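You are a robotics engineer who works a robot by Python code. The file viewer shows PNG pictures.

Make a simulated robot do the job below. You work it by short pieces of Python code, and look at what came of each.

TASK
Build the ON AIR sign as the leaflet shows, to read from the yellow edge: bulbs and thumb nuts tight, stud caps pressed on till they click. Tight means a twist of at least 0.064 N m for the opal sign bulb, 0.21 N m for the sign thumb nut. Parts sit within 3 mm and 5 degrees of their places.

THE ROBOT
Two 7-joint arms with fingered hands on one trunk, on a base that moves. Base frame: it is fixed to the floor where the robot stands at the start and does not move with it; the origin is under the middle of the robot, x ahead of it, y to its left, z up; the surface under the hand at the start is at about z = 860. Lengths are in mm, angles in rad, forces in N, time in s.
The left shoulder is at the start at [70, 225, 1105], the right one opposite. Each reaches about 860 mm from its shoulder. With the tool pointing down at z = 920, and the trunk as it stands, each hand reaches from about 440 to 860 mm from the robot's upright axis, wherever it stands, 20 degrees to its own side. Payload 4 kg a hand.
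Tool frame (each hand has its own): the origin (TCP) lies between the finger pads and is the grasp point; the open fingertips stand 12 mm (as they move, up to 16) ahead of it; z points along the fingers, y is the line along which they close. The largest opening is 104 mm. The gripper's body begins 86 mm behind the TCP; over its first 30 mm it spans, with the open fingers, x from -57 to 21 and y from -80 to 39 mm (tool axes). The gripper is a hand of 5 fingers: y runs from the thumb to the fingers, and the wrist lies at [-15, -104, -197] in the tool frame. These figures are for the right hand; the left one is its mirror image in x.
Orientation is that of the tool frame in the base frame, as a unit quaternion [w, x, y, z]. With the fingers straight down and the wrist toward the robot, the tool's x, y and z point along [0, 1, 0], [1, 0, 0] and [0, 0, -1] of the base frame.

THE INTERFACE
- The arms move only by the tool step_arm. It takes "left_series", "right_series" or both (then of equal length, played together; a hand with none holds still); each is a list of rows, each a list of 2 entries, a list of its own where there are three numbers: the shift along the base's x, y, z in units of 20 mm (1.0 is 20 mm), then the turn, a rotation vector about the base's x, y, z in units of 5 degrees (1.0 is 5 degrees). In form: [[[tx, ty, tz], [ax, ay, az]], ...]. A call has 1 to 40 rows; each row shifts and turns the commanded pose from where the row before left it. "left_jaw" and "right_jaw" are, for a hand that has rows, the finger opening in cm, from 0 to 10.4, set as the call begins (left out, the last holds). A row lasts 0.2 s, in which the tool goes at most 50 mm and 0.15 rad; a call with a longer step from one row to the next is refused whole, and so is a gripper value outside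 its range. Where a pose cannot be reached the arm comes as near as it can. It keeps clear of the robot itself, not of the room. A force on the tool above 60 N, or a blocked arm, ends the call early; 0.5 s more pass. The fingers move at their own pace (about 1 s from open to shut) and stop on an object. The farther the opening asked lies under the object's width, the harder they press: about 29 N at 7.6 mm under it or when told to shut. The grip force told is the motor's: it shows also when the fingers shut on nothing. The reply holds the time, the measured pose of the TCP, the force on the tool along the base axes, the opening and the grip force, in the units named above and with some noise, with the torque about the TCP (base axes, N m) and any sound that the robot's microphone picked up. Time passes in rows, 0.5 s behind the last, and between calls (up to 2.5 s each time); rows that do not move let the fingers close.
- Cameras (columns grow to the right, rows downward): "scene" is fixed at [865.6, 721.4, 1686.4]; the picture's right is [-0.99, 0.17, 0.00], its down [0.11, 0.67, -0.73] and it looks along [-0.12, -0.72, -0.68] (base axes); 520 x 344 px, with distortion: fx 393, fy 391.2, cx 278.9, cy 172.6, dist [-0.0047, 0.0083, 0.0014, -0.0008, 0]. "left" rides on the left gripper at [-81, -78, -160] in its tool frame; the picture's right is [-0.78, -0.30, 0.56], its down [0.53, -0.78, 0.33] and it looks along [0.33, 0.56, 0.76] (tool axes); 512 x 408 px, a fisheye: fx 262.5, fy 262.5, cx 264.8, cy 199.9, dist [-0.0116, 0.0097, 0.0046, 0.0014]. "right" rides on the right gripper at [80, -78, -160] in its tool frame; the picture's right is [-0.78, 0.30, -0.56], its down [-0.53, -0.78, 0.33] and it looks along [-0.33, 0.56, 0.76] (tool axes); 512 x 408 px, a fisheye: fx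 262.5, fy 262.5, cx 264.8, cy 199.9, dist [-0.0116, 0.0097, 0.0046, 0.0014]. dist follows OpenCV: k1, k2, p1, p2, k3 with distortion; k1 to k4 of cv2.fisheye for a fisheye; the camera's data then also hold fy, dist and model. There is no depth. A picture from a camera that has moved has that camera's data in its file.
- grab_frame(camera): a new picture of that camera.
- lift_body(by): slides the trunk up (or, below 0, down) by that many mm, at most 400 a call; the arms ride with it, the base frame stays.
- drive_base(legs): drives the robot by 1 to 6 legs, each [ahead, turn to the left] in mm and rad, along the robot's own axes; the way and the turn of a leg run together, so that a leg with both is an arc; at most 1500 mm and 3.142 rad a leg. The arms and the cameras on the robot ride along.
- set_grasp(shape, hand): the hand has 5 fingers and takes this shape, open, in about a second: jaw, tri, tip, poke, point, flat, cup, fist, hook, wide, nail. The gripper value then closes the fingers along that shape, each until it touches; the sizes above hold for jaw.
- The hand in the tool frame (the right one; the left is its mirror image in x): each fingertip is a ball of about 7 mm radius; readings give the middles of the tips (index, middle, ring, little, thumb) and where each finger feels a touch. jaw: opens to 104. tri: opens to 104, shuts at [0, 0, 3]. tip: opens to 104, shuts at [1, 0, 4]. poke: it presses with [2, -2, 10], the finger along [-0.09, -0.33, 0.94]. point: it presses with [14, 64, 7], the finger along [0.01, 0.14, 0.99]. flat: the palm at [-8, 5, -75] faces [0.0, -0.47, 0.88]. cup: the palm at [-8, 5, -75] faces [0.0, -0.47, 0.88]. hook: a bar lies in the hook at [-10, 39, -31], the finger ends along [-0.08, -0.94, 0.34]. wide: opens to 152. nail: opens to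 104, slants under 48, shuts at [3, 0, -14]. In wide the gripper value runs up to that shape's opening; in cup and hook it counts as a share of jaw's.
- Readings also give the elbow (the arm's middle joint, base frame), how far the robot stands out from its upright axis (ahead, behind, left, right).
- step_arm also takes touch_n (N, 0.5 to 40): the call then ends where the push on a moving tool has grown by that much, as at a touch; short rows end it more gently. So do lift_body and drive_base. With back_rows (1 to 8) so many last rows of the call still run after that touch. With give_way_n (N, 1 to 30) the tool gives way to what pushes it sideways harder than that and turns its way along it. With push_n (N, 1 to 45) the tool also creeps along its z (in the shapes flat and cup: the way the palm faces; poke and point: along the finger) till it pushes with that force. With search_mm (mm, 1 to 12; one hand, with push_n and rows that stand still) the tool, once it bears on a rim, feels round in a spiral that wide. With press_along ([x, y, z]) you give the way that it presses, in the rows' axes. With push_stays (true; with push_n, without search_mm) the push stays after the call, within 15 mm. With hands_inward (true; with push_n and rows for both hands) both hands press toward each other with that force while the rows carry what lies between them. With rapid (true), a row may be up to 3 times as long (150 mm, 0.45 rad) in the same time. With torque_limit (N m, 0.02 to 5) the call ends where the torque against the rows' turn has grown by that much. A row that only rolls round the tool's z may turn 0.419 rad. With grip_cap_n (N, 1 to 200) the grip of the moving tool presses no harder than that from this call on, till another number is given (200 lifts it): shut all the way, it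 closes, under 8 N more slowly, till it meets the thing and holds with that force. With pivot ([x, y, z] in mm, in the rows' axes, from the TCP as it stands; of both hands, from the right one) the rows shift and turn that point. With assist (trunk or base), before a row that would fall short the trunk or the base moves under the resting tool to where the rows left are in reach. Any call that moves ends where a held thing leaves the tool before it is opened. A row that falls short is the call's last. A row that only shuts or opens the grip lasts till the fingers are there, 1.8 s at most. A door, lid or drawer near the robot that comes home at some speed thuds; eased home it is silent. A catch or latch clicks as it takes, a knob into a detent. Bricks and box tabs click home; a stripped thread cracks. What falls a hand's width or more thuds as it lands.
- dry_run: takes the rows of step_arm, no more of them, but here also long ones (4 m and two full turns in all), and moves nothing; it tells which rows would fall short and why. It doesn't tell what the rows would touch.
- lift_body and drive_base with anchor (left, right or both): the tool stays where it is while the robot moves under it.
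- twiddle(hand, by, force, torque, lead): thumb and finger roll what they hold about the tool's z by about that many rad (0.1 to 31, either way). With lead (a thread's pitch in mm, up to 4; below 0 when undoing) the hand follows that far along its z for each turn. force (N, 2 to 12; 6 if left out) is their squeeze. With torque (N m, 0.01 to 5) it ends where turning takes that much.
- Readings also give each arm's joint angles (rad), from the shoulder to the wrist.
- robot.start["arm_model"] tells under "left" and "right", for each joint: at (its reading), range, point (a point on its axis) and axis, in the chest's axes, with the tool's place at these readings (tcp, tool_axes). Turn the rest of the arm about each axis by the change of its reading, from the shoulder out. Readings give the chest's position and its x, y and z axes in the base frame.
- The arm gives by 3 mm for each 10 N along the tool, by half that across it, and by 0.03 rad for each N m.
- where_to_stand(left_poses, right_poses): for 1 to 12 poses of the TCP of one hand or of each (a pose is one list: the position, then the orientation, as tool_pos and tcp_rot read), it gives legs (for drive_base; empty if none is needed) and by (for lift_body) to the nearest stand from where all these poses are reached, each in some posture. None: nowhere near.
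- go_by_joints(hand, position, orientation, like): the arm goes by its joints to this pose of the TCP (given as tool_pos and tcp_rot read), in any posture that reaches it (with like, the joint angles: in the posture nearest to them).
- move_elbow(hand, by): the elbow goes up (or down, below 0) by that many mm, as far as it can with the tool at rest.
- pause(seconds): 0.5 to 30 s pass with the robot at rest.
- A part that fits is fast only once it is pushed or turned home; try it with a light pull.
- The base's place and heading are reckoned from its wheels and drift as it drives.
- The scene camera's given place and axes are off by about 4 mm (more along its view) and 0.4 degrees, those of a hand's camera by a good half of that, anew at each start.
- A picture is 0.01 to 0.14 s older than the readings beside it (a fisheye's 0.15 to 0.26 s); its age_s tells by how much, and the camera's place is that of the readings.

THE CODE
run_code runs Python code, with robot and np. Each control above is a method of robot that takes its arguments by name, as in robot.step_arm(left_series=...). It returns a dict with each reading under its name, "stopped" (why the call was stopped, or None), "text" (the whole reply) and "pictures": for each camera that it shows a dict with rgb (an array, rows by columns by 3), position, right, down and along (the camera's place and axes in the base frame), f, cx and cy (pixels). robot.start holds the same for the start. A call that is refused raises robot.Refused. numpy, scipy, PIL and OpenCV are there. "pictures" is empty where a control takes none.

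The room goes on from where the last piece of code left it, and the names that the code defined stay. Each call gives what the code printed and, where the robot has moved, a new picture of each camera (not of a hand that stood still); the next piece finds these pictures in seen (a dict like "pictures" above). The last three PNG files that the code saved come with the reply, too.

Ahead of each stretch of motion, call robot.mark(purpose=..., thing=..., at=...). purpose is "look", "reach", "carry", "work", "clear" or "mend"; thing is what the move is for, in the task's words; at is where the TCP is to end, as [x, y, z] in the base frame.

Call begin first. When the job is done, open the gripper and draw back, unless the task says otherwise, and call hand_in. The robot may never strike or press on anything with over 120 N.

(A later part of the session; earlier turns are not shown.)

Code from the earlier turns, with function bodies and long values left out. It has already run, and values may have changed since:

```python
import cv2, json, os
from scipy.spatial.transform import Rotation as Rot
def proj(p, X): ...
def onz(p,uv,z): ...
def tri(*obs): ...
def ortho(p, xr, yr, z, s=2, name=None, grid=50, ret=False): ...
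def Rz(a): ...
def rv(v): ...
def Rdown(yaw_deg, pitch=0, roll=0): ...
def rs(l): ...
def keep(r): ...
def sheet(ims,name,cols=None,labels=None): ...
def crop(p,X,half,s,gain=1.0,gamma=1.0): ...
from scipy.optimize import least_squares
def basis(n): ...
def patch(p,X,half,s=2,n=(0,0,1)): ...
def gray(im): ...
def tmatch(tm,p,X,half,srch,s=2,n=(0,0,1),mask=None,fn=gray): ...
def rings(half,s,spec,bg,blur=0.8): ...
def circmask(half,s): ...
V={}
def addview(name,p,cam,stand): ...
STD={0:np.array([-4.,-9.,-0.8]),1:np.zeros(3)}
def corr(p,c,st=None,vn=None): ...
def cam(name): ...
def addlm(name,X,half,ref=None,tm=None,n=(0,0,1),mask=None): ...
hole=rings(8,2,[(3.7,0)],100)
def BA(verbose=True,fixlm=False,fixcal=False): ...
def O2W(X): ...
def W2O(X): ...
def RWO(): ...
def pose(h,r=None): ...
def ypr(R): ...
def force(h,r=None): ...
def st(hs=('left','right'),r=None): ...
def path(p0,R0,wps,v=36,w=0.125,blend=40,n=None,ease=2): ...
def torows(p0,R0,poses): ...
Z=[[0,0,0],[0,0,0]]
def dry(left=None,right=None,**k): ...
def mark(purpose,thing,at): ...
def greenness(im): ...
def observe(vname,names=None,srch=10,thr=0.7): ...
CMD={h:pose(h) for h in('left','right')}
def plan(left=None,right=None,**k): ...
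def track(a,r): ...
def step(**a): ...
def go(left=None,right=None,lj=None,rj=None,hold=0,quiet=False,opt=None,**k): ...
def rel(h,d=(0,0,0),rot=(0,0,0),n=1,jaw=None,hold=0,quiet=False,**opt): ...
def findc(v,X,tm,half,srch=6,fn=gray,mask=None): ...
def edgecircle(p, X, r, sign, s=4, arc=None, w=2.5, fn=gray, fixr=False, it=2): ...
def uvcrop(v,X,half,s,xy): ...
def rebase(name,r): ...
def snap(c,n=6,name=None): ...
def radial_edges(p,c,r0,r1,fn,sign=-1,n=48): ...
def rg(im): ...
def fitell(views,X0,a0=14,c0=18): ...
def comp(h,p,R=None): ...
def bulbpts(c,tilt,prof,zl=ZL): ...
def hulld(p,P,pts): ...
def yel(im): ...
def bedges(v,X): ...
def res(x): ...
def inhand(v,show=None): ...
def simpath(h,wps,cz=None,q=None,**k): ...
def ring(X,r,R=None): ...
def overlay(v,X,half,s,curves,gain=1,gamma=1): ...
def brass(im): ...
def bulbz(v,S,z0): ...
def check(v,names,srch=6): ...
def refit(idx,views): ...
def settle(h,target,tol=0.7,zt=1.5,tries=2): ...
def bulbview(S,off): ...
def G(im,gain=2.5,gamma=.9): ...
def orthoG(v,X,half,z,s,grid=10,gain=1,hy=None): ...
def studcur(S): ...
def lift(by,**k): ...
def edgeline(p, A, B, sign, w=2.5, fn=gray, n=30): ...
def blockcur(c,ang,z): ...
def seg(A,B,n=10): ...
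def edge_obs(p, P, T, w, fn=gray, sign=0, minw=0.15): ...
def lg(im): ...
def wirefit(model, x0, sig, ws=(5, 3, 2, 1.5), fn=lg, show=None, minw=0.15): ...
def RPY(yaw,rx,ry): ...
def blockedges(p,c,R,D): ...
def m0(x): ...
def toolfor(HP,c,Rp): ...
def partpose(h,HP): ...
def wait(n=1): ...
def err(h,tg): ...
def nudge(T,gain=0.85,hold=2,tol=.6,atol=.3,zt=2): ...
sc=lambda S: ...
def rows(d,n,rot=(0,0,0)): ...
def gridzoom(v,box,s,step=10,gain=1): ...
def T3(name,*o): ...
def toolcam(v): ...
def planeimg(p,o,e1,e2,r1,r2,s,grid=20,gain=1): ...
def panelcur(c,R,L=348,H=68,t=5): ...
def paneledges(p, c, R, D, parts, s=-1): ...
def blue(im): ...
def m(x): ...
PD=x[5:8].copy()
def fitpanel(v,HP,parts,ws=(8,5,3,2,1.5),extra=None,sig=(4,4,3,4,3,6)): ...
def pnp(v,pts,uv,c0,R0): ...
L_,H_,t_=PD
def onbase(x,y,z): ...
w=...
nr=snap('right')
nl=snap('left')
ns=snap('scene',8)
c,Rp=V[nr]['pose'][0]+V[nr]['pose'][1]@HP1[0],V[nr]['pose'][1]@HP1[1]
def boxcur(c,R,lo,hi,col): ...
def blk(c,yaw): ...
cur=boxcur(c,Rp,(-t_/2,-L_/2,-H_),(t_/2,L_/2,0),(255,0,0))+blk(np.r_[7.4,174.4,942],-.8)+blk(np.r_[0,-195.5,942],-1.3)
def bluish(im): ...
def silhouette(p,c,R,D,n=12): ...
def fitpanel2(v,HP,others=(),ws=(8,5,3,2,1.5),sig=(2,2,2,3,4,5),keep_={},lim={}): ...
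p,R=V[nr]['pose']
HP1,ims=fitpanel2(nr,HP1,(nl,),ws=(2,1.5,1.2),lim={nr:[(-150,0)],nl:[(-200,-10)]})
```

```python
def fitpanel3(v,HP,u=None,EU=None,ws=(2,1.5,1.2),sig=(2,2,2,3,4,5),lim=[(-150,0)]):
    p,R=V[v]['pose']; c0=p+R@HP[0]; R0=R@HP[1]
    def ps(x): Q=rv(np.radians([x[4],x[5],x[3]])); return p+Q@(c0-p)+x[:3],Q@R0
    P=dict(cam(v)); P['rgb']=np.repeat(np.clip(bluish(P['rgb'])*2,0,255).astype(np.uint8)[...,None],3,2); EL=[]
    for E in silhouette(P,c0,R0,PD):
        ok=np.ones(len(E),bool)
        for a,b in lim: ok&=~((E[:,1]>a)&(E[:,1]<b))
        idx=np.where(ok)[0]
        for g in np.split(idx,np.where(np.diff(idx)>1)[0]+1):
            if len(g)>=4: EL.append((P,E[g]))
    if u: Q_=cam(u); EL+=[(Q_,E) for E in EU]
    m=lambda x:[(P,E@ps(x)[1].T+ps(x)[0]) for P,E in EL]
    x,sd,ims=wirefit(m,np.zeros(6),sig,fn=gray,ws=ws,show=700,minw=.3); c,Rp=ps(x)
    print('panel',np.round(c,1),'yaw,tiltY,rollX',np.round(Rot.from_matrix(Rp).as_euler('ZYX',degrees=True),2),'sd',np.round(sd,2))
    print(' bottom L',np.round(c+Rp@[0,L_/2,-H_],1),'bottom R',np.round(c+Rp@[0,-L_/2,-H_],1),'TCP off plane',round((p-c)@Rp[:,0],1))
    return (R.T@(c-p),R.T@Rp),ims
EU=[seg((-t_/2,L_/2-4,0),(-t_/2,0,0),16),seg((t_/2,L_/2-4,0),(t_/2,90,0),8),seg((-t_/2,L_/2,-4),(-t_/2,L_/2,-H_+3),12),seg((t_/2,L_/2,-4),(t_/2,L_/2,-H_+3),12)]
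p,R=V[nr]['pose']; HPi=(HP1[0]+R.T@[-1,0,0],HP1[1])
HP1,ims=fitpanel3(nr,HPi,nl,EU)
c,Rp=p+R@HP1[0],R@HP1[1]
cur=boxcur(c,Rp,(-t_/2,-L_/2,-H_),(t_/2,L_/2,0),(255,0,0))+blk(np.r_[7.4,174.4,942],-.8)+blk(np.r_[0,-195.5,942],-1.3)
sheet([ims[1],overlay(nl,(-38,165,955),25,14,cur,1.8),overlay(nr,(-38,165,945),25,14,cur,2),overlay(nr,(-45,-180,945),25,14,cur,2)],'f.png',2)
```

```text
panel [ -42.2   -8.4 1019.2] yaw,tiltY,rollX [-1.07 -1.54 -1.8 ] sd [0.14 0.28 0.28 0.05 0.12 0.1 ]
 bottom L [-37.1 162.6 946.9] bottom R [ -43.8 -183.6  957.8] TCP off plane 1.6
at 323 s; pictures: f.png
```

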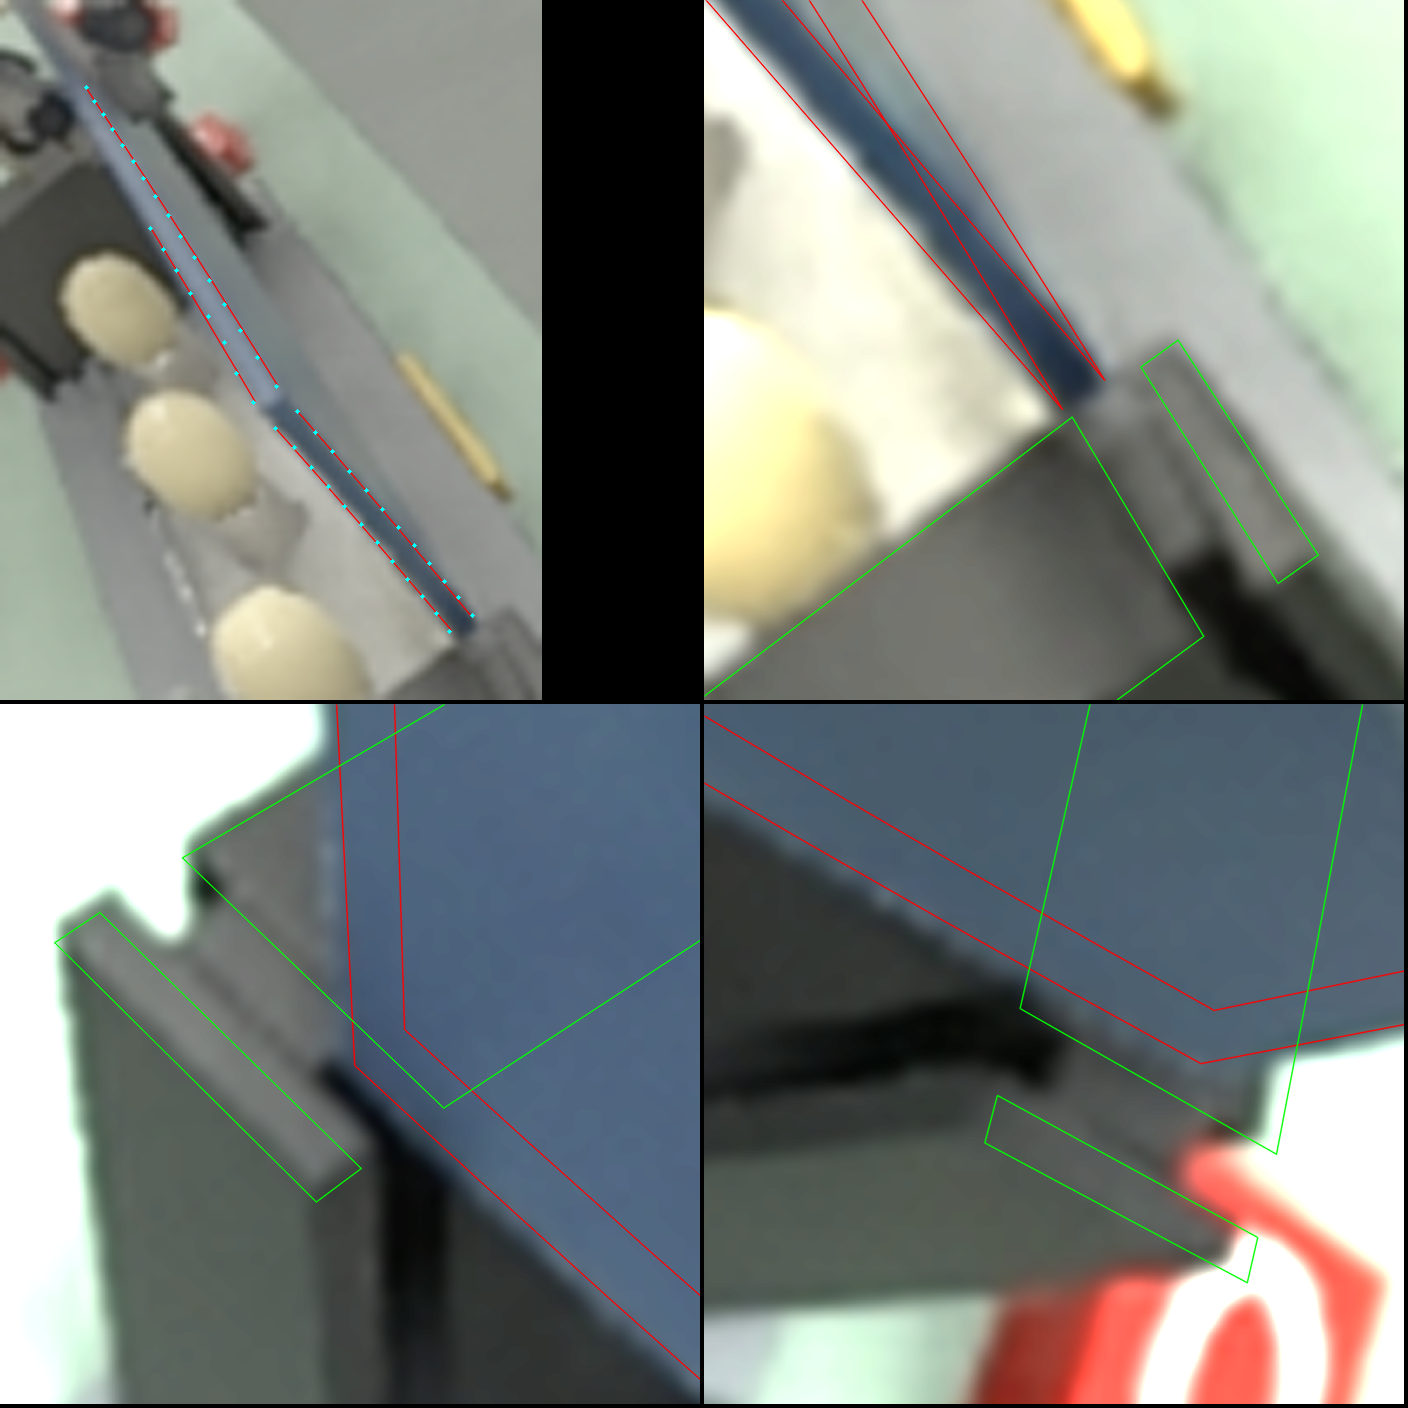

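```python
def panel_goal(HP,bx,by,bz,yaw,roll=0):
    Rp=Rz(np.radians(yaw))@rv([np.radians(roll),0,0]); return toolfor(HP,np.array([bx,by,bz])+Rp@[0,0,H_],Rp)
tg=panel_goal(HP1,-41.8,-9.8,948,-1.2,-0.2); e,w_=err('right',tg); print(e,w_)
r=step(right_series=rows(e,2,w_)+[Z])
e,w_=err('right',tg); print('left over',np.round(e,1),np.round(w_,2))
r=step(right_series=rows((e[0]*.7,e[1]*.7,-1),1,w_*.6)+rows((0,0,-20),7),touch_n=2.5); st('right')
nr=snap('right');nl=snap('left')
sheet([crop(cam(nl),(-38,165,955),25,14,1.8),crop(cam(nr),(-38,165,945),25,14,2),crop(cam(nr),(-45,-180,945),25,14,2)],'a.png',3)
```

```text
[ 0.12716946 -0.3983105  -5.33260371] [ 1.63253571  1.50732767 -0.17278186]
left over [ 1.8  1.  -0.3] [ 0.31  0.06 -0.16]
right p [-41.7 -44.8 971.5] ypr [6.7 6.2 5.8] F [ 0.1  0.1 -1.7] T [-0.05 -0.    0.03] gap 1.0 grip 28.8 elb [  37. -333. 1176.] q [ 1.47 -0.03 -1.75  2.29 -2.44  1.87 -0.99]
  stopped: None | clock: 325.9 | right_touch: [[6.5, 2.8, 2.6], [-9.7, -1.2, 2.6], [-26.8, -3.1, -0.8], -, [-0.6, -4.8, 1.4]] | right joints allow a turn about the tool's z of: [4.538, -2.094] | chest z 1213.7
at 326 s; pictures: scene, right
```

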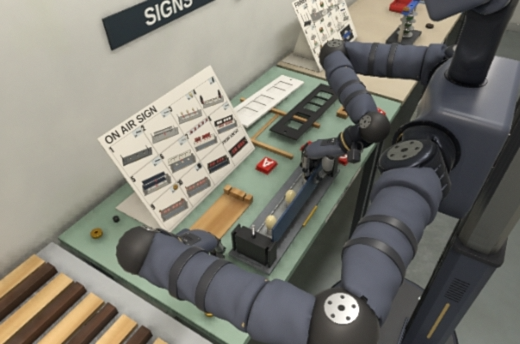

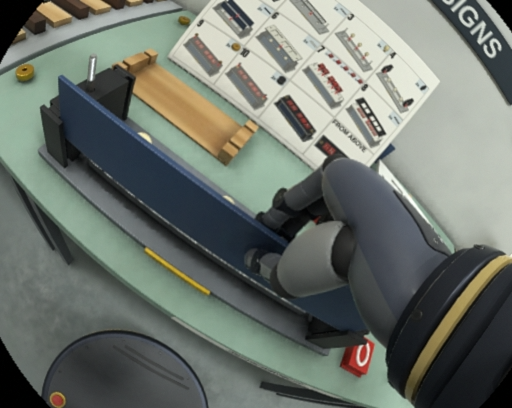

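```python
CNT=[0]
def show(ims,cols=None,labels=None):
    CNT[0]+=1; sheet(ims,'v%03d.png'%CNT[0],cols,labels)
show([crop(cam(nl),(-38,165,945),25,12,1.8),crop(cam(nr),(-38,165,940),25,12,2),crop(cam(nr),(-45,-180,940),25,12,2)],3)
```

```text
at 326 s; pictures: v001.png
```

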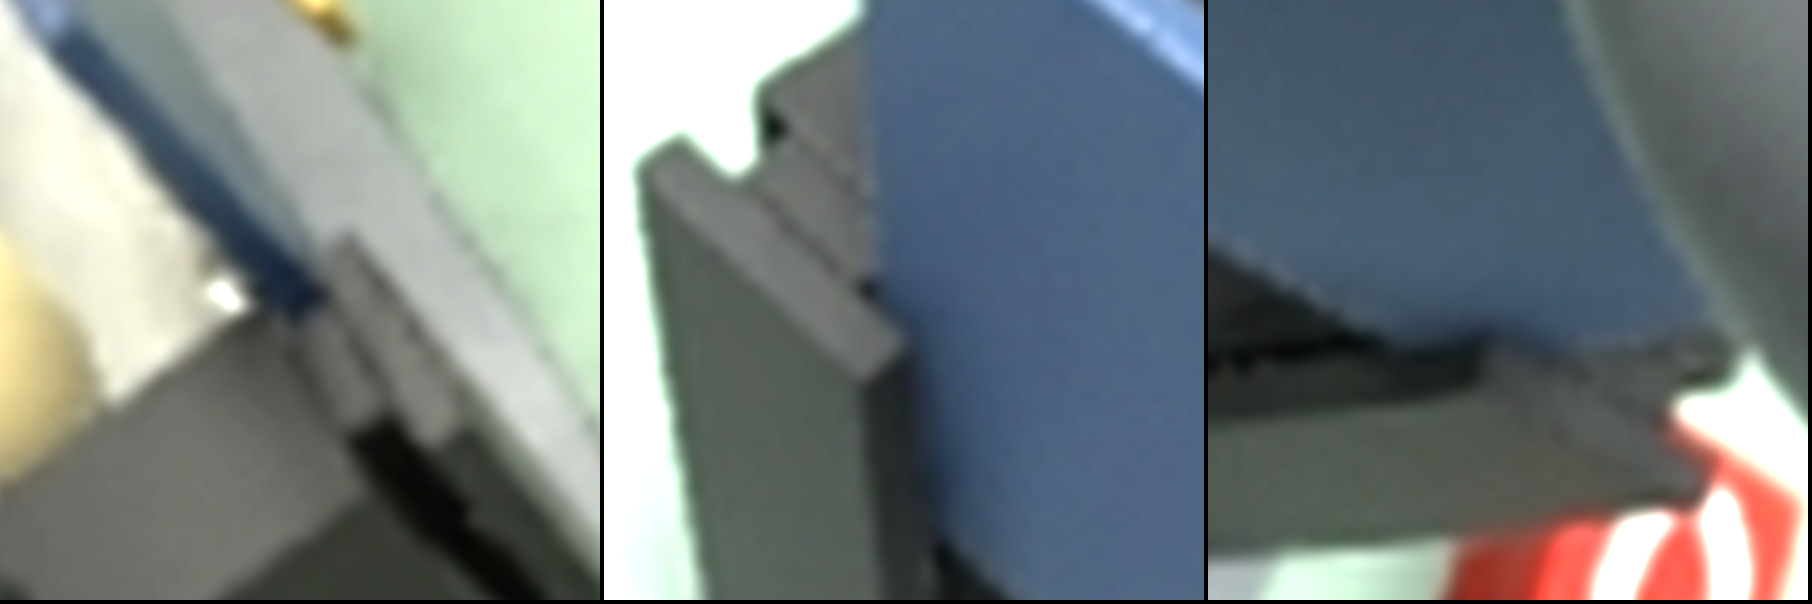

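```python
r=step(right_series=rows((0,0,-60),12),touch_n=4); st('right')
c,Rp=partpose('right',HP1); print(np.round(c,1),'bottom',np.round(c+Rp@[0,L_/2,-H_],1),np.round(c+Rp@[0,-L_/2,-H_],1))
```

```text
right p [-40.6 -44.5 919.6] ypr [6.6 6.3 5.6] F [ 0.5  0.4 -0.7] T [-0.01 -0.01  0.03] gap 0.9 grip 29.1 elb [  29. -334. 1146.] q [ 1.38 -0.03 -1.9   2.24 -2.59  1.82 -0.97]
  stopped: stopped in row 12 (right hand): the force on the tool changed by as much as was asked; the commanded pose now lies on the row's line, as far along as the tool got | clock: 328.9 | right_touch: [[6.4, 0.9, 2.7], [-10.0, -1.7, 1.7], [-25.7, -3.8, -0.4], -, [-1.0, -4.8, 2.5]] | right joints allow a turn about the tool's z of: [5.236, -2.618] | stopped in row 12 (right hand): the force on the tool changed by as much as was asked; the commanded pose now lies on the row's line, as far along as the tool got | chest z 1216.2
[-41.5  -9.7 941.5] bottom [-38.  163.3 874.3] [ -45.1 -183.1  874.9]
at 329 s; pictures: scene, right
```

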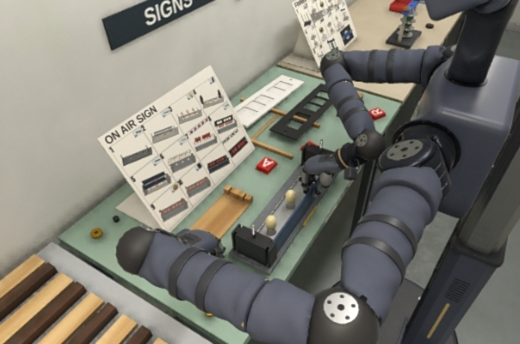

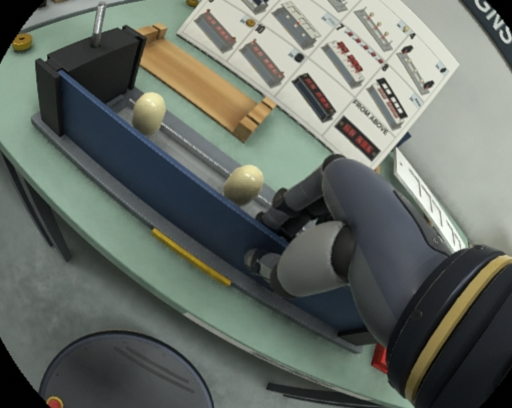

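```python
mark('clear','side panel',(-41,-45,1000))
rel('right',jaw=13,n=1,quiet=True)
p0=CMD['right'][0]
RP2=Rdown(6,25)
go(right=[((p0[0],p0[1],975),)],v=20,quiet=True,ease=1)
mark('reach','side panel',(438,-232,907))
w=[((20,-60,1035),Rdown(6,8)),((150,-200,1035),Rdown(6,15)),((330,-290,1000),RP2),((430,-238,964),RP2)]
dry(right=w+[((438,-232,950),),((438,-232,907),),((428,-510,907),)])
go(right=w,rj=20,hold=3,v=32); wait()
nr=snap('right'); print(nr)
P=cam(nr)
def m(x):
    return paneledges(P,x[:3],RPY(x[3],0,0),PD,[('top',-20,-100),('topn',-20,-100),('bot',-30,-95),('bot',-130,-165)])
c0=np.array([443,-107.5,927]); im=overlay(nr,(430,-200,900),170,3,panelcur(c0,Rz(np.radians(-1.8))),1.5); show([im])
```

```text
28 rows: every row is in reach
right fingertips at the last pose, as now bent (base frame): [[719.0, -663.0, 907.0], [710.0, -677.0, 907.0], [700.0, -690.0, 912.0], [689.0, -702.0, 923.0], [694.0, -654.0, 897.0]]
right p [ 430.7 -239.6  964.1] ypr [ 6.3 25.2 -0.2] F [ 0.3 -0.9  0.7] T [ 0.01 -0.   -0.01] gap 19.7 grip 0.1 elb [  23. -458. 1198.] q [ 1.54  0.35 -1.92  1.11 -2.64  0.59 -1.68]
  stopped: None | clock: 337.0 | left_mean force: [-0.08, 0.36, 0.05] | right_mean force: [0.11, 0.04, 0.1] | right joints allow a turn about the tool's z of: [1.396, -1.222] | chest z 1218.0
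R_58
at 338 s; pictures: scene, right, v002.png
```

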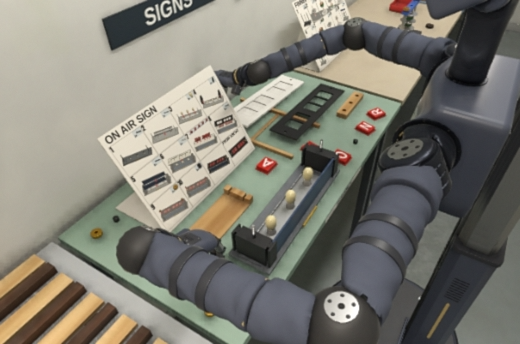

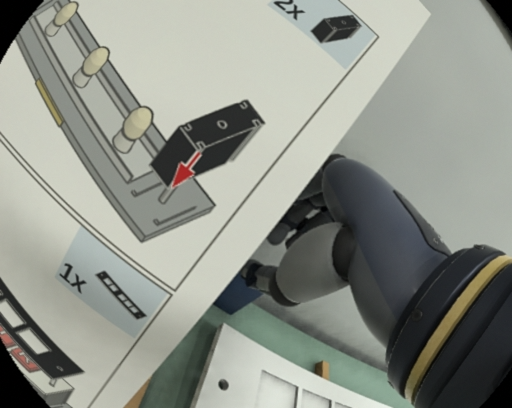

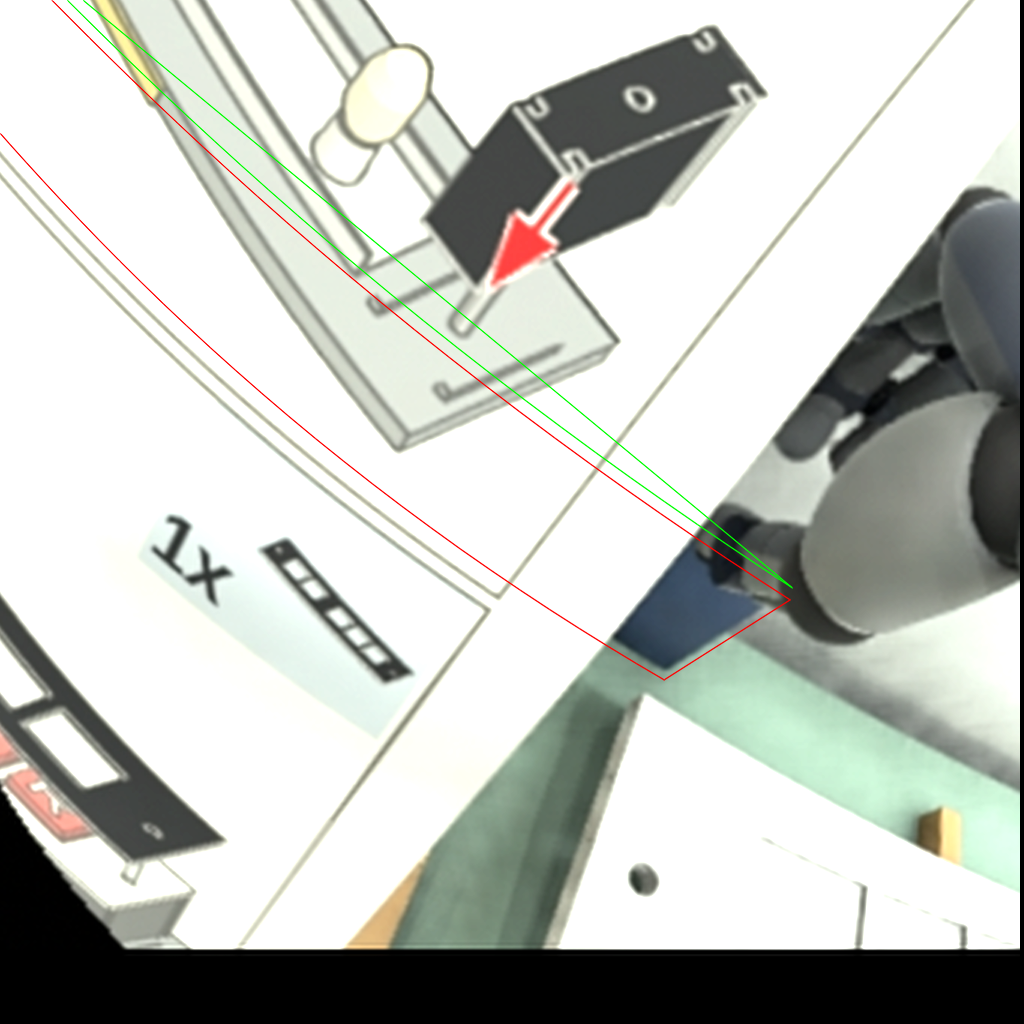

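```python
u=uvcrop(nr,(430,-200,900),170,3,(666,669)); c=onz(cam(nr),u,860.4); print(c, onz(cam(nr),uvcrop(nr,(430,-200,900),170,3,(616,636)),860.4))
xc=c[0]+2.3+0.0314*(-234-c[1]); print(xc)
r=go(right=[((xc-1.2,-234,950),RP2),((xc-1,-234,907),RP2)],v=6,blend=5,ease=0,opt=dict(touch_n=3))
```

```text
[ 438.59853725 -280.50375628  860.4       ] [ 440.38524886 -258.70401679  860.4       ]
442.35875519671004
right p [ 441.1 -235.8  905. ] ypr [ 6.3 25.2 -0.2] F [0.  0.1 0.2] T [0.   0.   0.01] gap 19.7 grip 0.1 elb [  26. -427. 1162.] q [ 1.41  0.26 -1.91  0.92 -2.74  0.5  -1.63]
  stopped: None | clock: 340.5 | right joints allow a turn about the tool's z of: [1.047, -1.047] | chest z 1218.0
at 340 s; pictures: scene, right
```

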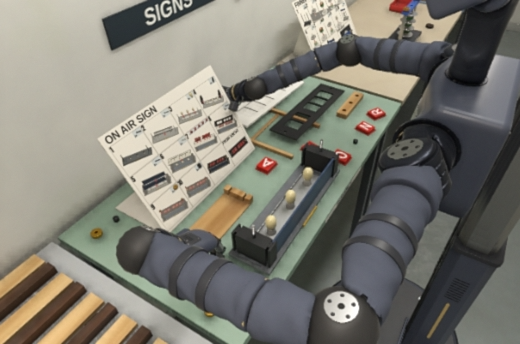

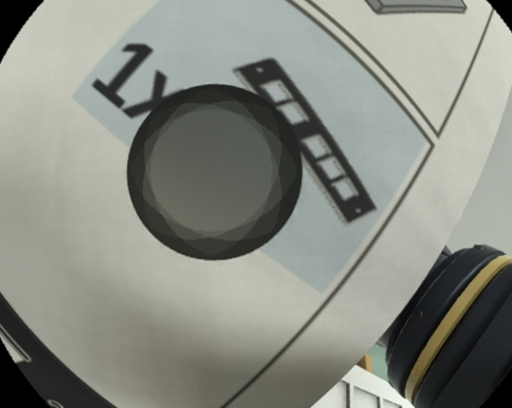

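```python
r=rel('right',jaw=0,n=3); print(r['right_fingertips'])
mark('carry','side panel',(431,-524,907))
r=step(right_series=rows((-0.7,-20,0),4),touch_n=4); st('right')
```

```text
right p [ 441.2 -236.2  905.2] ypr [ 6.3 25.2 -0.1] F [-1.  -0.4  0.4] T [-0.03  0.01  0.03] gap 0.5 grip 29.2 elb [  26. -432. 1159.] q [ 1.41  0.26 -1.91  0.92 -2.74  0.5  -1.63]
  stopped: None | clock: 342.1 | left_mean force: [0.06, -0.01, 0.0] | right_mean force: [-0.09, 0.21, 0.21] | right_touch: [[3.9, 3.3, 3.2], [-11.3, 0.7, 1.5], [-25.9, -3.1, -1.9], -, [0.3, -1.6, 3.4]] | right joints allow a turn about the tool's z of: [1.047, -1.047] | chest z 1218.0
[[4.3, 7.9, 3.9], [-12.3, 4.1, 2.4], [-28.1, 2.2, -0.2], [-41.4, 3.3, -13.6], [1.2, -5.2, 2.3]]
right p [ 439.7 -256.7  905.6] ypr [ 6.3 25.1 -0.1] F [-0.3 -0.8  0.4] T [-0.01 -0.03  0.07] gap 0.5 grip 28.3 elb [  22. -443. 1158.] q [ 1.41  0.31 -1.91  0.95 -2.75  0.48 -1.63]
  stopped: None | clock: 343.7 | right_touch: [[5.4, 4.0, 2.9], [-10.3, 0.9, 1.8], [-26.3, -3.1, -1.6], -, [-0.5, -1.8, 2.7]] | right joints allow a turn about the tool's z of: [1.222, -1.047] | chest z 1218.0
at 344 s; pictures: scene, right
```

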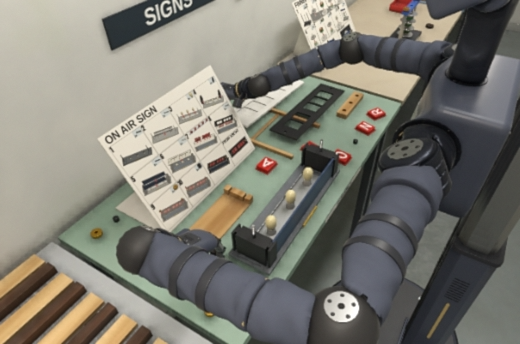

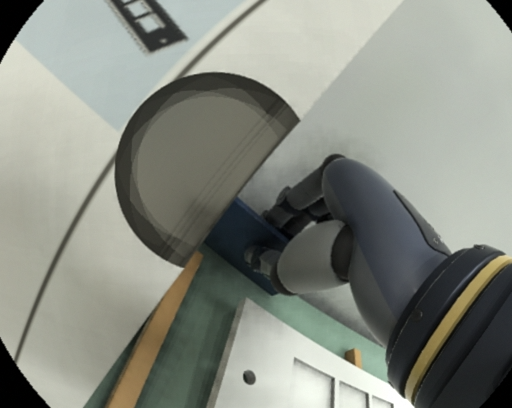

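```python
r=step(right_series=rows((-9.3,-270,0),18),touch_n=5); st('right')
wait(); nr=snap('right'); print(nr)
show([cv2.resize(G(cam(nr)['rgb'],1.2,.9),None,fx=2,fy=2,interpolation=cv2.INTER_CUBIC)])
```

```text
right p [ 431.4 -523.8  906.2] ypr [ 6.1 25.   0. ] F [0.7 0.9 0. ] T [-0.01 -0.03 -0.03] gap 0.4 grip 29.0 elb [ -18. -542. 1185.] q [ 1.51  0.63 -2.24  0.78 -2.34 -0.09 -1.9 ]
  stopped: None | clock: 354.9 | right_touch: [[6.4, 3.8, 2.6], [-11.0, 0.5, 3.0], [-26.2, -3.0, 0.4], -, [-1.5, -3.2, 1.5]] | right joints allow a turn about the tool's z of: [1.571, -0.349] | chest z 1214.4
R_59
at 355 s; pictures: scene, right, v003.png
```

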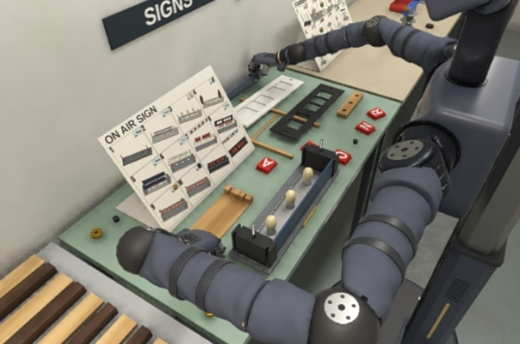

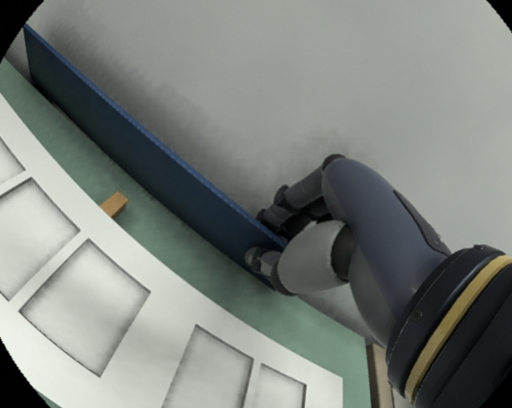

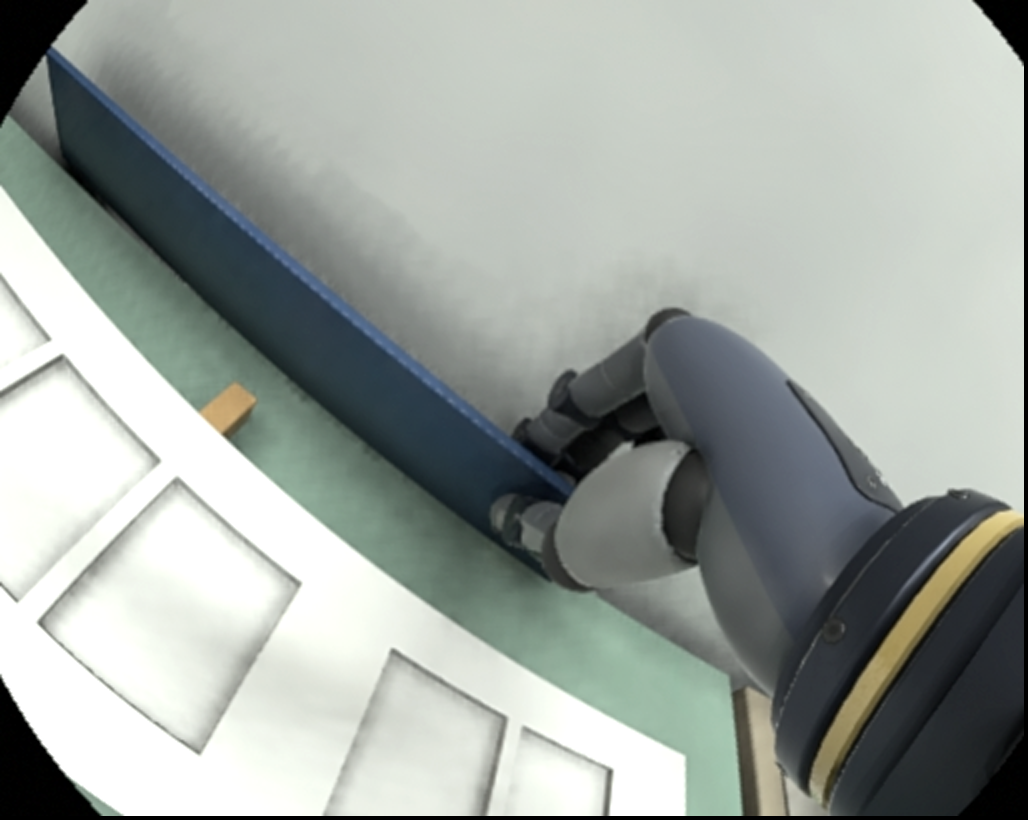

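```python
PD=np.array([348,68,4.5]); L_,H_,t_=PD
p,R=V[nr]['pose']
HP2=(HP1[0].copy(),HP1[1].copy()); Rp0=RPY(-5.5,0,-17); c0=p+Rp0@[0,174-45,21]
P=cam(nr)
f=least_squares(lambda x:np.r_[(proj(P,np.array([(t_/2,L_/2,0),(-t_/2,L_/2,-H_)])@(rv(x[3:])@Rp0).T+p+rv(x[3:])@(c0-p)+x[:3])-np.array([(25,23),(31,80)])).ravel(),x[:3]*[1,.5,1],x[3:]*5],np.zeros(6)); x=f.x
HP2=(R.T@(rv(x[3:])@(c0-p)+x[:3]),R.T@rv(x[3:])@Rp0)
HP2,ims=fitpanel3(nr,HP2,ws=(6,4,2.5,1.5),sig=(1.5,2,1.5,4,4,6),lim=[(-200,-105)])
show(ims); print(np.round(HP2[0],1))
for u in((5,60),(30,82),(310,300),(362,336)): print(np.round(onz(P,u,860.4),1))
for u in((118,191.5),(128,201)): print(np.round(onz(P,u,874),1))
```

```text
panel [ 438.2 -394.1  922.2] yaw,tiltY,rollX [ -5.94 -24.21  -1.85] sd [1.05 1.66 0.71 0.22 0.17 0.19]
 bottom L [ 486.  -226.4  855.1] bottom R [ 445.4 -571.9  865.3] TCP off plane -0.6
[128.3  25.6  -5.8]
[ 468.4 -186.   860.4]
[ 470.  -241.1  860.4]
[ 462.2 -624.3  860.4]
[ 452.1 -720.5  860.4]
[ 423.9 -412.8  874. ]
[ 422.6 -423.7  874. ]
at 355 s; pictures: v004.png
```

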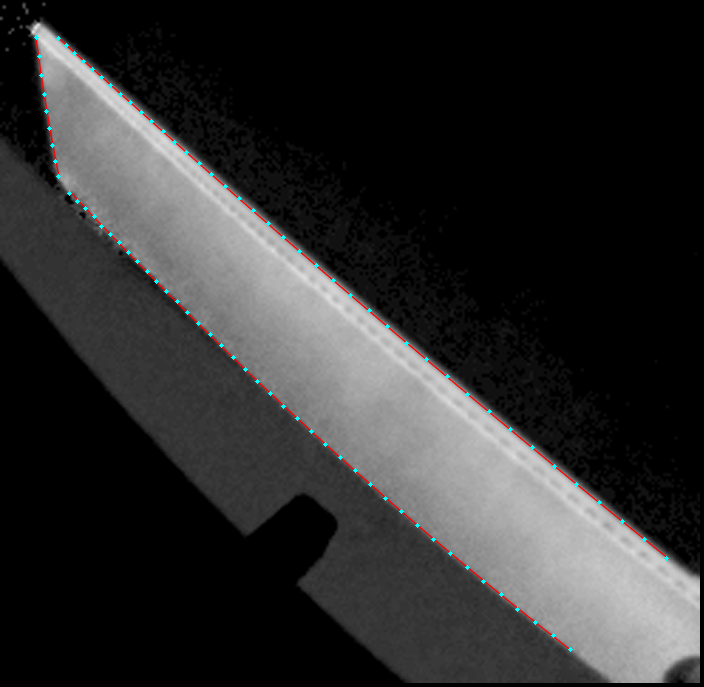

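```python
Rp=Rz(np.radians(-2))@rv([0,np.radians(-17),0])@rv([np.radians(-0.3),0,0]); tg=toolfor(HP2,np.array([439,-398,862.5])+Rp@[0,0,H_],Rp); print(np.round(tg[0],1),np.round(ypr(tg[1]),1))
e,w_=err('right',tg)
r=step(right_series=rows(e,8,w_)+[Z],touch_n=4); st('right')
wait(); nr=snap('right')
HP2,ims=fitpanel3(nr,HP2,ws=(8,5,3,2,1.5),sig=(1.5,2,1.5,4,4,6),lim=[(-200,-105)]); show(ims)
```

```text
[ 420.1 -526.3  907.5] [ 9.5 18.3  3.1]
right p [ 419.5 -528.2  907.2] ypr [ 9.2 18.2  3.1] F [-0.4 -1.2 -0.3] T [-0.01 -0.01 -0.11] gap 0.3 grip 28.9 elb [  -6. -521. 1203.] q [ 1.59  0.54 -2.58  0.67 -2.6  -0.32 -1.37]
  stopped: None | clock: 357.4 | right_touch: [[6.5, 3.0, 3.2], [-11.1, -0.1, 2.7], [-27.8, -2.9, -1.3], -, [-0.5, -2.9, 2.7]] | right joints allow a turn about the tool's z of: [0.175, -0.175] | chest z 1214.4
panel [ 416.1 -398.7  926.1] yaw,tiltY,rollX [ -1.1  -18.75  -0.7 ] sd [0.92 1.69 0.85 0.19 0.19 0.18]
 bottom L [ 442.  -226.   859.7] bottom R [ 434.  -573.9  863.7] TCP off plane -0.3
at 358 s; pictures: scene, right, v005.png
```

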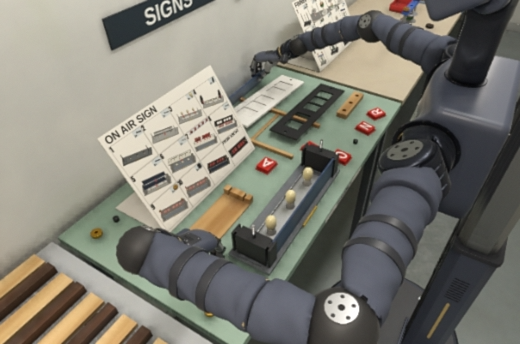

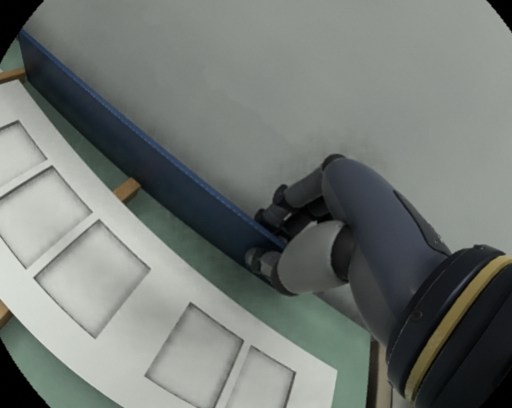

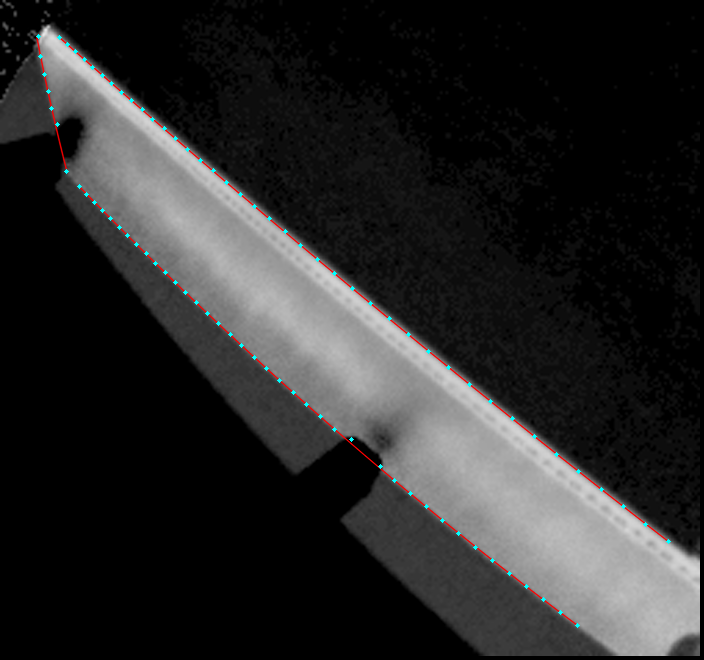

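```python
mark('reach','side panel',(423,-420,906))
r=step(right_series=rows((1,0,-2.5),1)+[Z],touch_n=3)
r=step(right_series=rows((1,0,0),1)+[Z],right_jaw=1.1); st('right'); print(r['right_fingertips'])
r=step(right_series=rows((2.4,108,0),8),touch_n=2.5); st('right'); print(r['right_fingertips'])
nr=snap('right')
show([cv2.resize(G(cam(nr)['rgb'],1.2,.9),None,fx=2,fy=2,interpolation=cv2.INTER_CUBIC)])
```

```text
right p [ 420.3 -527.4  904.8] ypr [ 9.5 18.2  3. ] F [ 0.1 -0.  -1.1] T [-0.01  0.03  0.01] gap 8.2 grip 0.0 elb [  -3. -521. 1202.] q [ 1.58  0.53 -2.58  0.64 -2.6  -0.34 -1.36]
  stopped: None | clock: 359.4 | right_touch: [-, -, -, -, [-0.3, -7.4, -2.3]] | right joints allow a turn about the tool's z of: [0.175, -0.175] | chest z 1214.4
[[6.4, 11.8, 3.2], [-11.9, 10.8, 4.3], [-27.7, 8.7, -1.9], [-42.0, 8.6, -12.6], [0.8, -12.8, 2.3]]
right p [ 423.5 -420.1  904.7] ypr [ 9.3 18.   2.9] F [-0.3 -0.1  0. ] T [-0.01  0.02  0.01] gap 11.3 grip 0.1 elb [   8. -495. 1222.] q [ 1.66  0.46 -2.51  0.9  -2.57 -0.05 -1.4 ]
  stopped: None | clock: 364.3 | right joints allow a turn about the tool's z of: [1.571, -0.524] | chest z 1214.4
[[5.7, 12.4, 4.5], [-10.7, 11.8, 4.4], [-28.3, 13.4, -0.2], [-43.0, 14.4, -12.0], [0.2, -14.9, 3.4]]
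at 364 s; pictures: scene, right, v006.png
```

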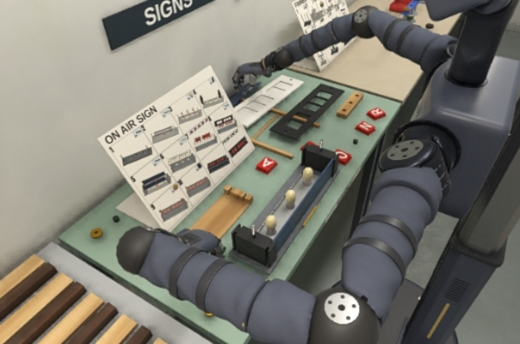

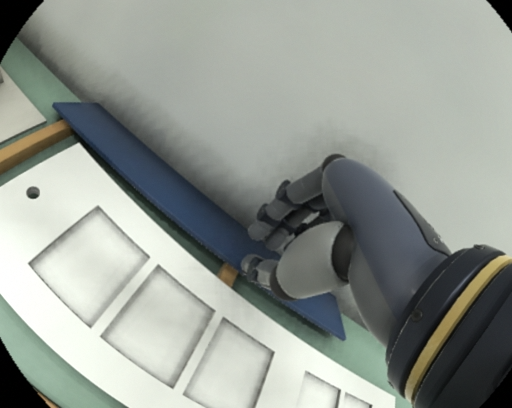

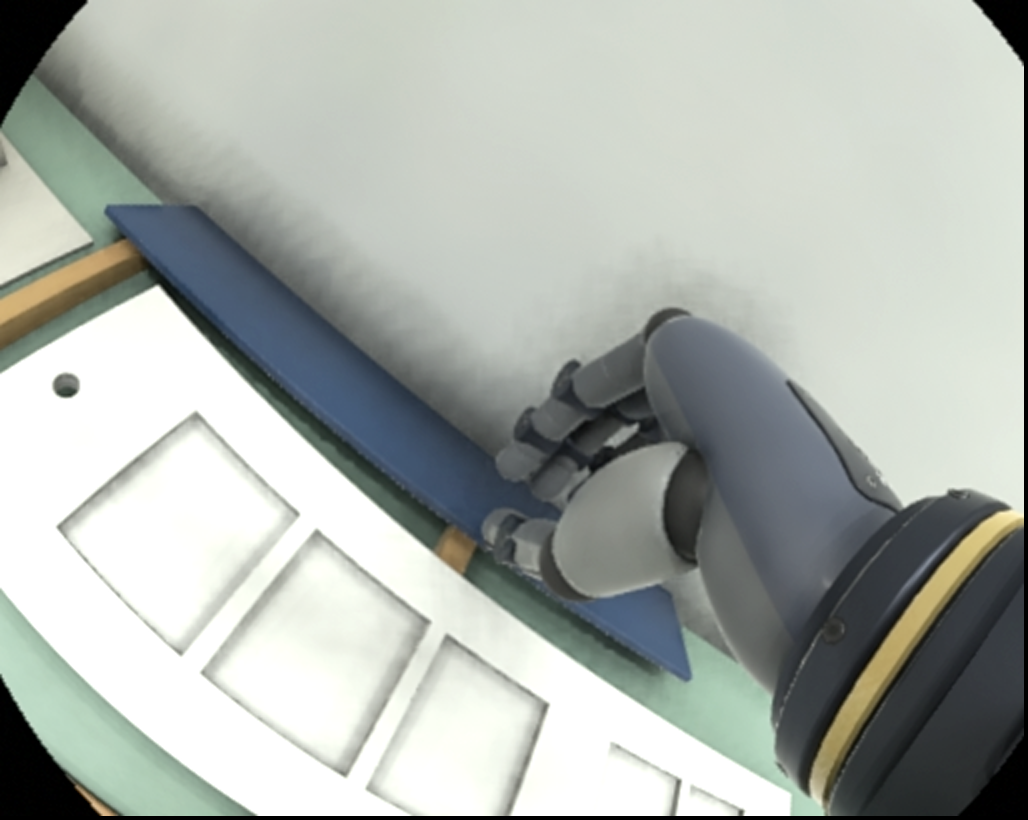

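```python
wait(); nr=snap('right'); P=cam(nr); p,R=V[nr]['pose']
pts=np.array([(t_/2,L_/2,0),(t_/2,L_/2,-H_),(t_/2,-L_/2,0),(t_/2,-L_/2,-H_)]); uv=np.array([(53,103.3),(99,102.7),(345.5,338),(334,294.5)])
c,Rp=pnp(nr,pts,uv,np.array([415,-400,880.]),RPY(-2,0,-75))
HPf=(R.T@(c-p),R.T@Rp)
HPf,ims=fitpanel3(nr,HPf,ws=(3,2,1.5),sig=(4,4,4,4,4,6),lim=[(-105,10)])
c,Rp=p+R@HPf[0],R@HPf[1]; PF=(c,Rp)
for nm,q in(('near L',(0,L_/2,0)),('near R',(0,-L_/2,0)),('far L',(0,L_/2,-H_)),('far R',(0,-L_/2,-H_))): print(nm,np.round(c+Rp@q,1))
show(ims+[ortho(P,(340,520),(-620,-170),876,2.4,grid=20)],1)
```

```text
[ 0.6  0.4 -0.9 -0.6 -0.3 -0.7  0.6  1. ]
panel [ 416.6 -376.1  878.5] yaw,tiltY,rollX [ -4.42 -70.98   4.22] sd [0.26 1.58 0.28 0.31 0.36 0.16]
 bottom L [ 482.3 -202.1  860.6] bottom R [ 479.6 -550.   852.2] TCP off plane 28.4
near L [ 418.  -202.2  882.7]
near R [ 415.3 -550.1  874.3]
far L [ 482.3 -202.1  860.6]
far R [ 479.6 -550.   852.2]
at 365 s; pictures: scene, v007.png
```

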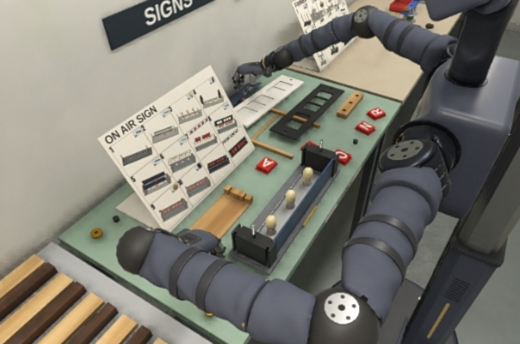

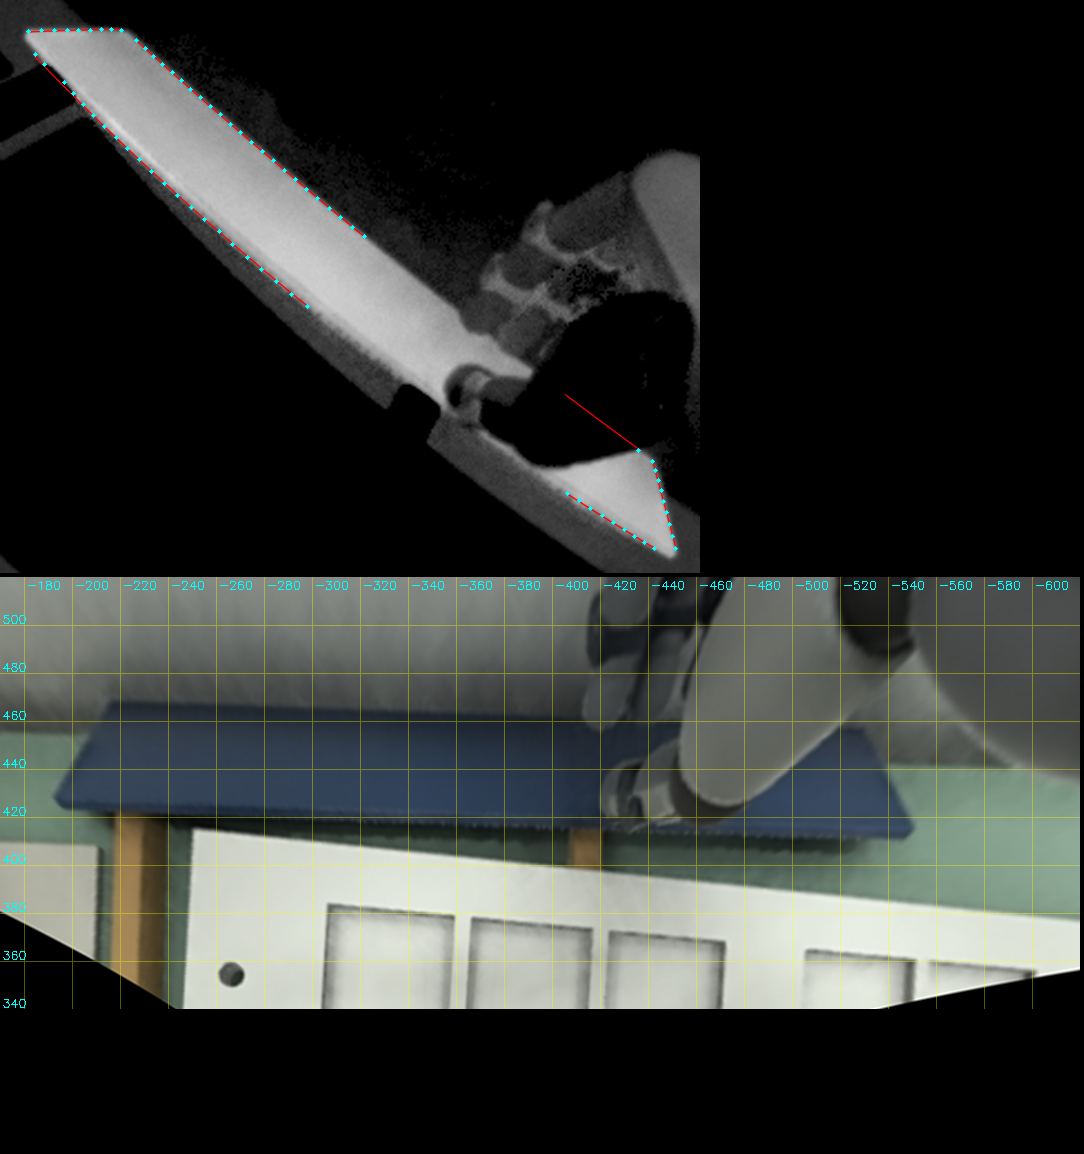

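```python
Wv=['R_33','R_43','R_46','R_47',nr]
o=[]
for v in('R_33','R_43','R_46','R_58',nr):
    Y,sc,uv=findc(v,(360,-275,890),hole,8,srch=16); print(v,None if Y is None else np.round(Y,1),round(sc,2))
    if sc>.75: o.append((cam(v),uv))
WL,e=tri(*o); print(WL,e); o=[]
for v in('R_33','R_43','R_46','R_11','R_21'):
    Y,sc,uv=findc(v,(328,-645,870),hole,8,srch=12); print(v,None if Y is None else np.round(Y,1),round(sc,2))
    if sc>.75: o.append((cam(v),uv))
WR,e=tri(*o); print(WR,e,np.linalg.norm(WL-WR))
ey=(WL-WR)/np.linalg.norm(WL-WR); ex=np.cross(ey,[0,0,1]); ex/=np.linalg.norm(ex); RW=np.array([ex,ey,np.cross(ex,ey)]).T; WC=(WL+WR)/2
show([planeimg(cam(v),WC,-ey,-ex,(-220,220),(-75,75),3.5,10) for v in('R_33',nr,'R_46')],1)
```

```text
R_33 [ 348.6 -276.4  890. ] 0.94
R_43 [ 347.8 -276.   890. ] 0.96
R_46 [ 347.9 -276.1  890. ] 0.95
R_58 [ 349.8 -273.9  890. ] 0.92
R_62 [ 348.4 -275.5  890. ] 0.89
[ 348.93406624 -275.79271893  889.34873988] [array([-0.5,  0.2]), array([-0.5,  0.1]), array([-0.6,  0.1]), array([1.4, 1.9]), array([1. , 0.4])]
R_33 [ 325.3 -642.7  870. ] 0.92
R_43 [ 324.3 -641.9  870. ] 0.9
R_46 [ 325.  -642.4  870. ] 0.9
R_11 [ 325.5 -643.4  870. ] 0.94
R_21 [ 324.6 -643.   870. ] 0.94
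[ 325.31190067 -643.21147278  869.63121031] [array([0. , 0.2]), array([-0.1, -0.2]), array([ 0., -0.]), array([-0.2,  0.1]), array([ 0., -0.])] 368.70493399784715
at 365 s; pictures: v008.png
```

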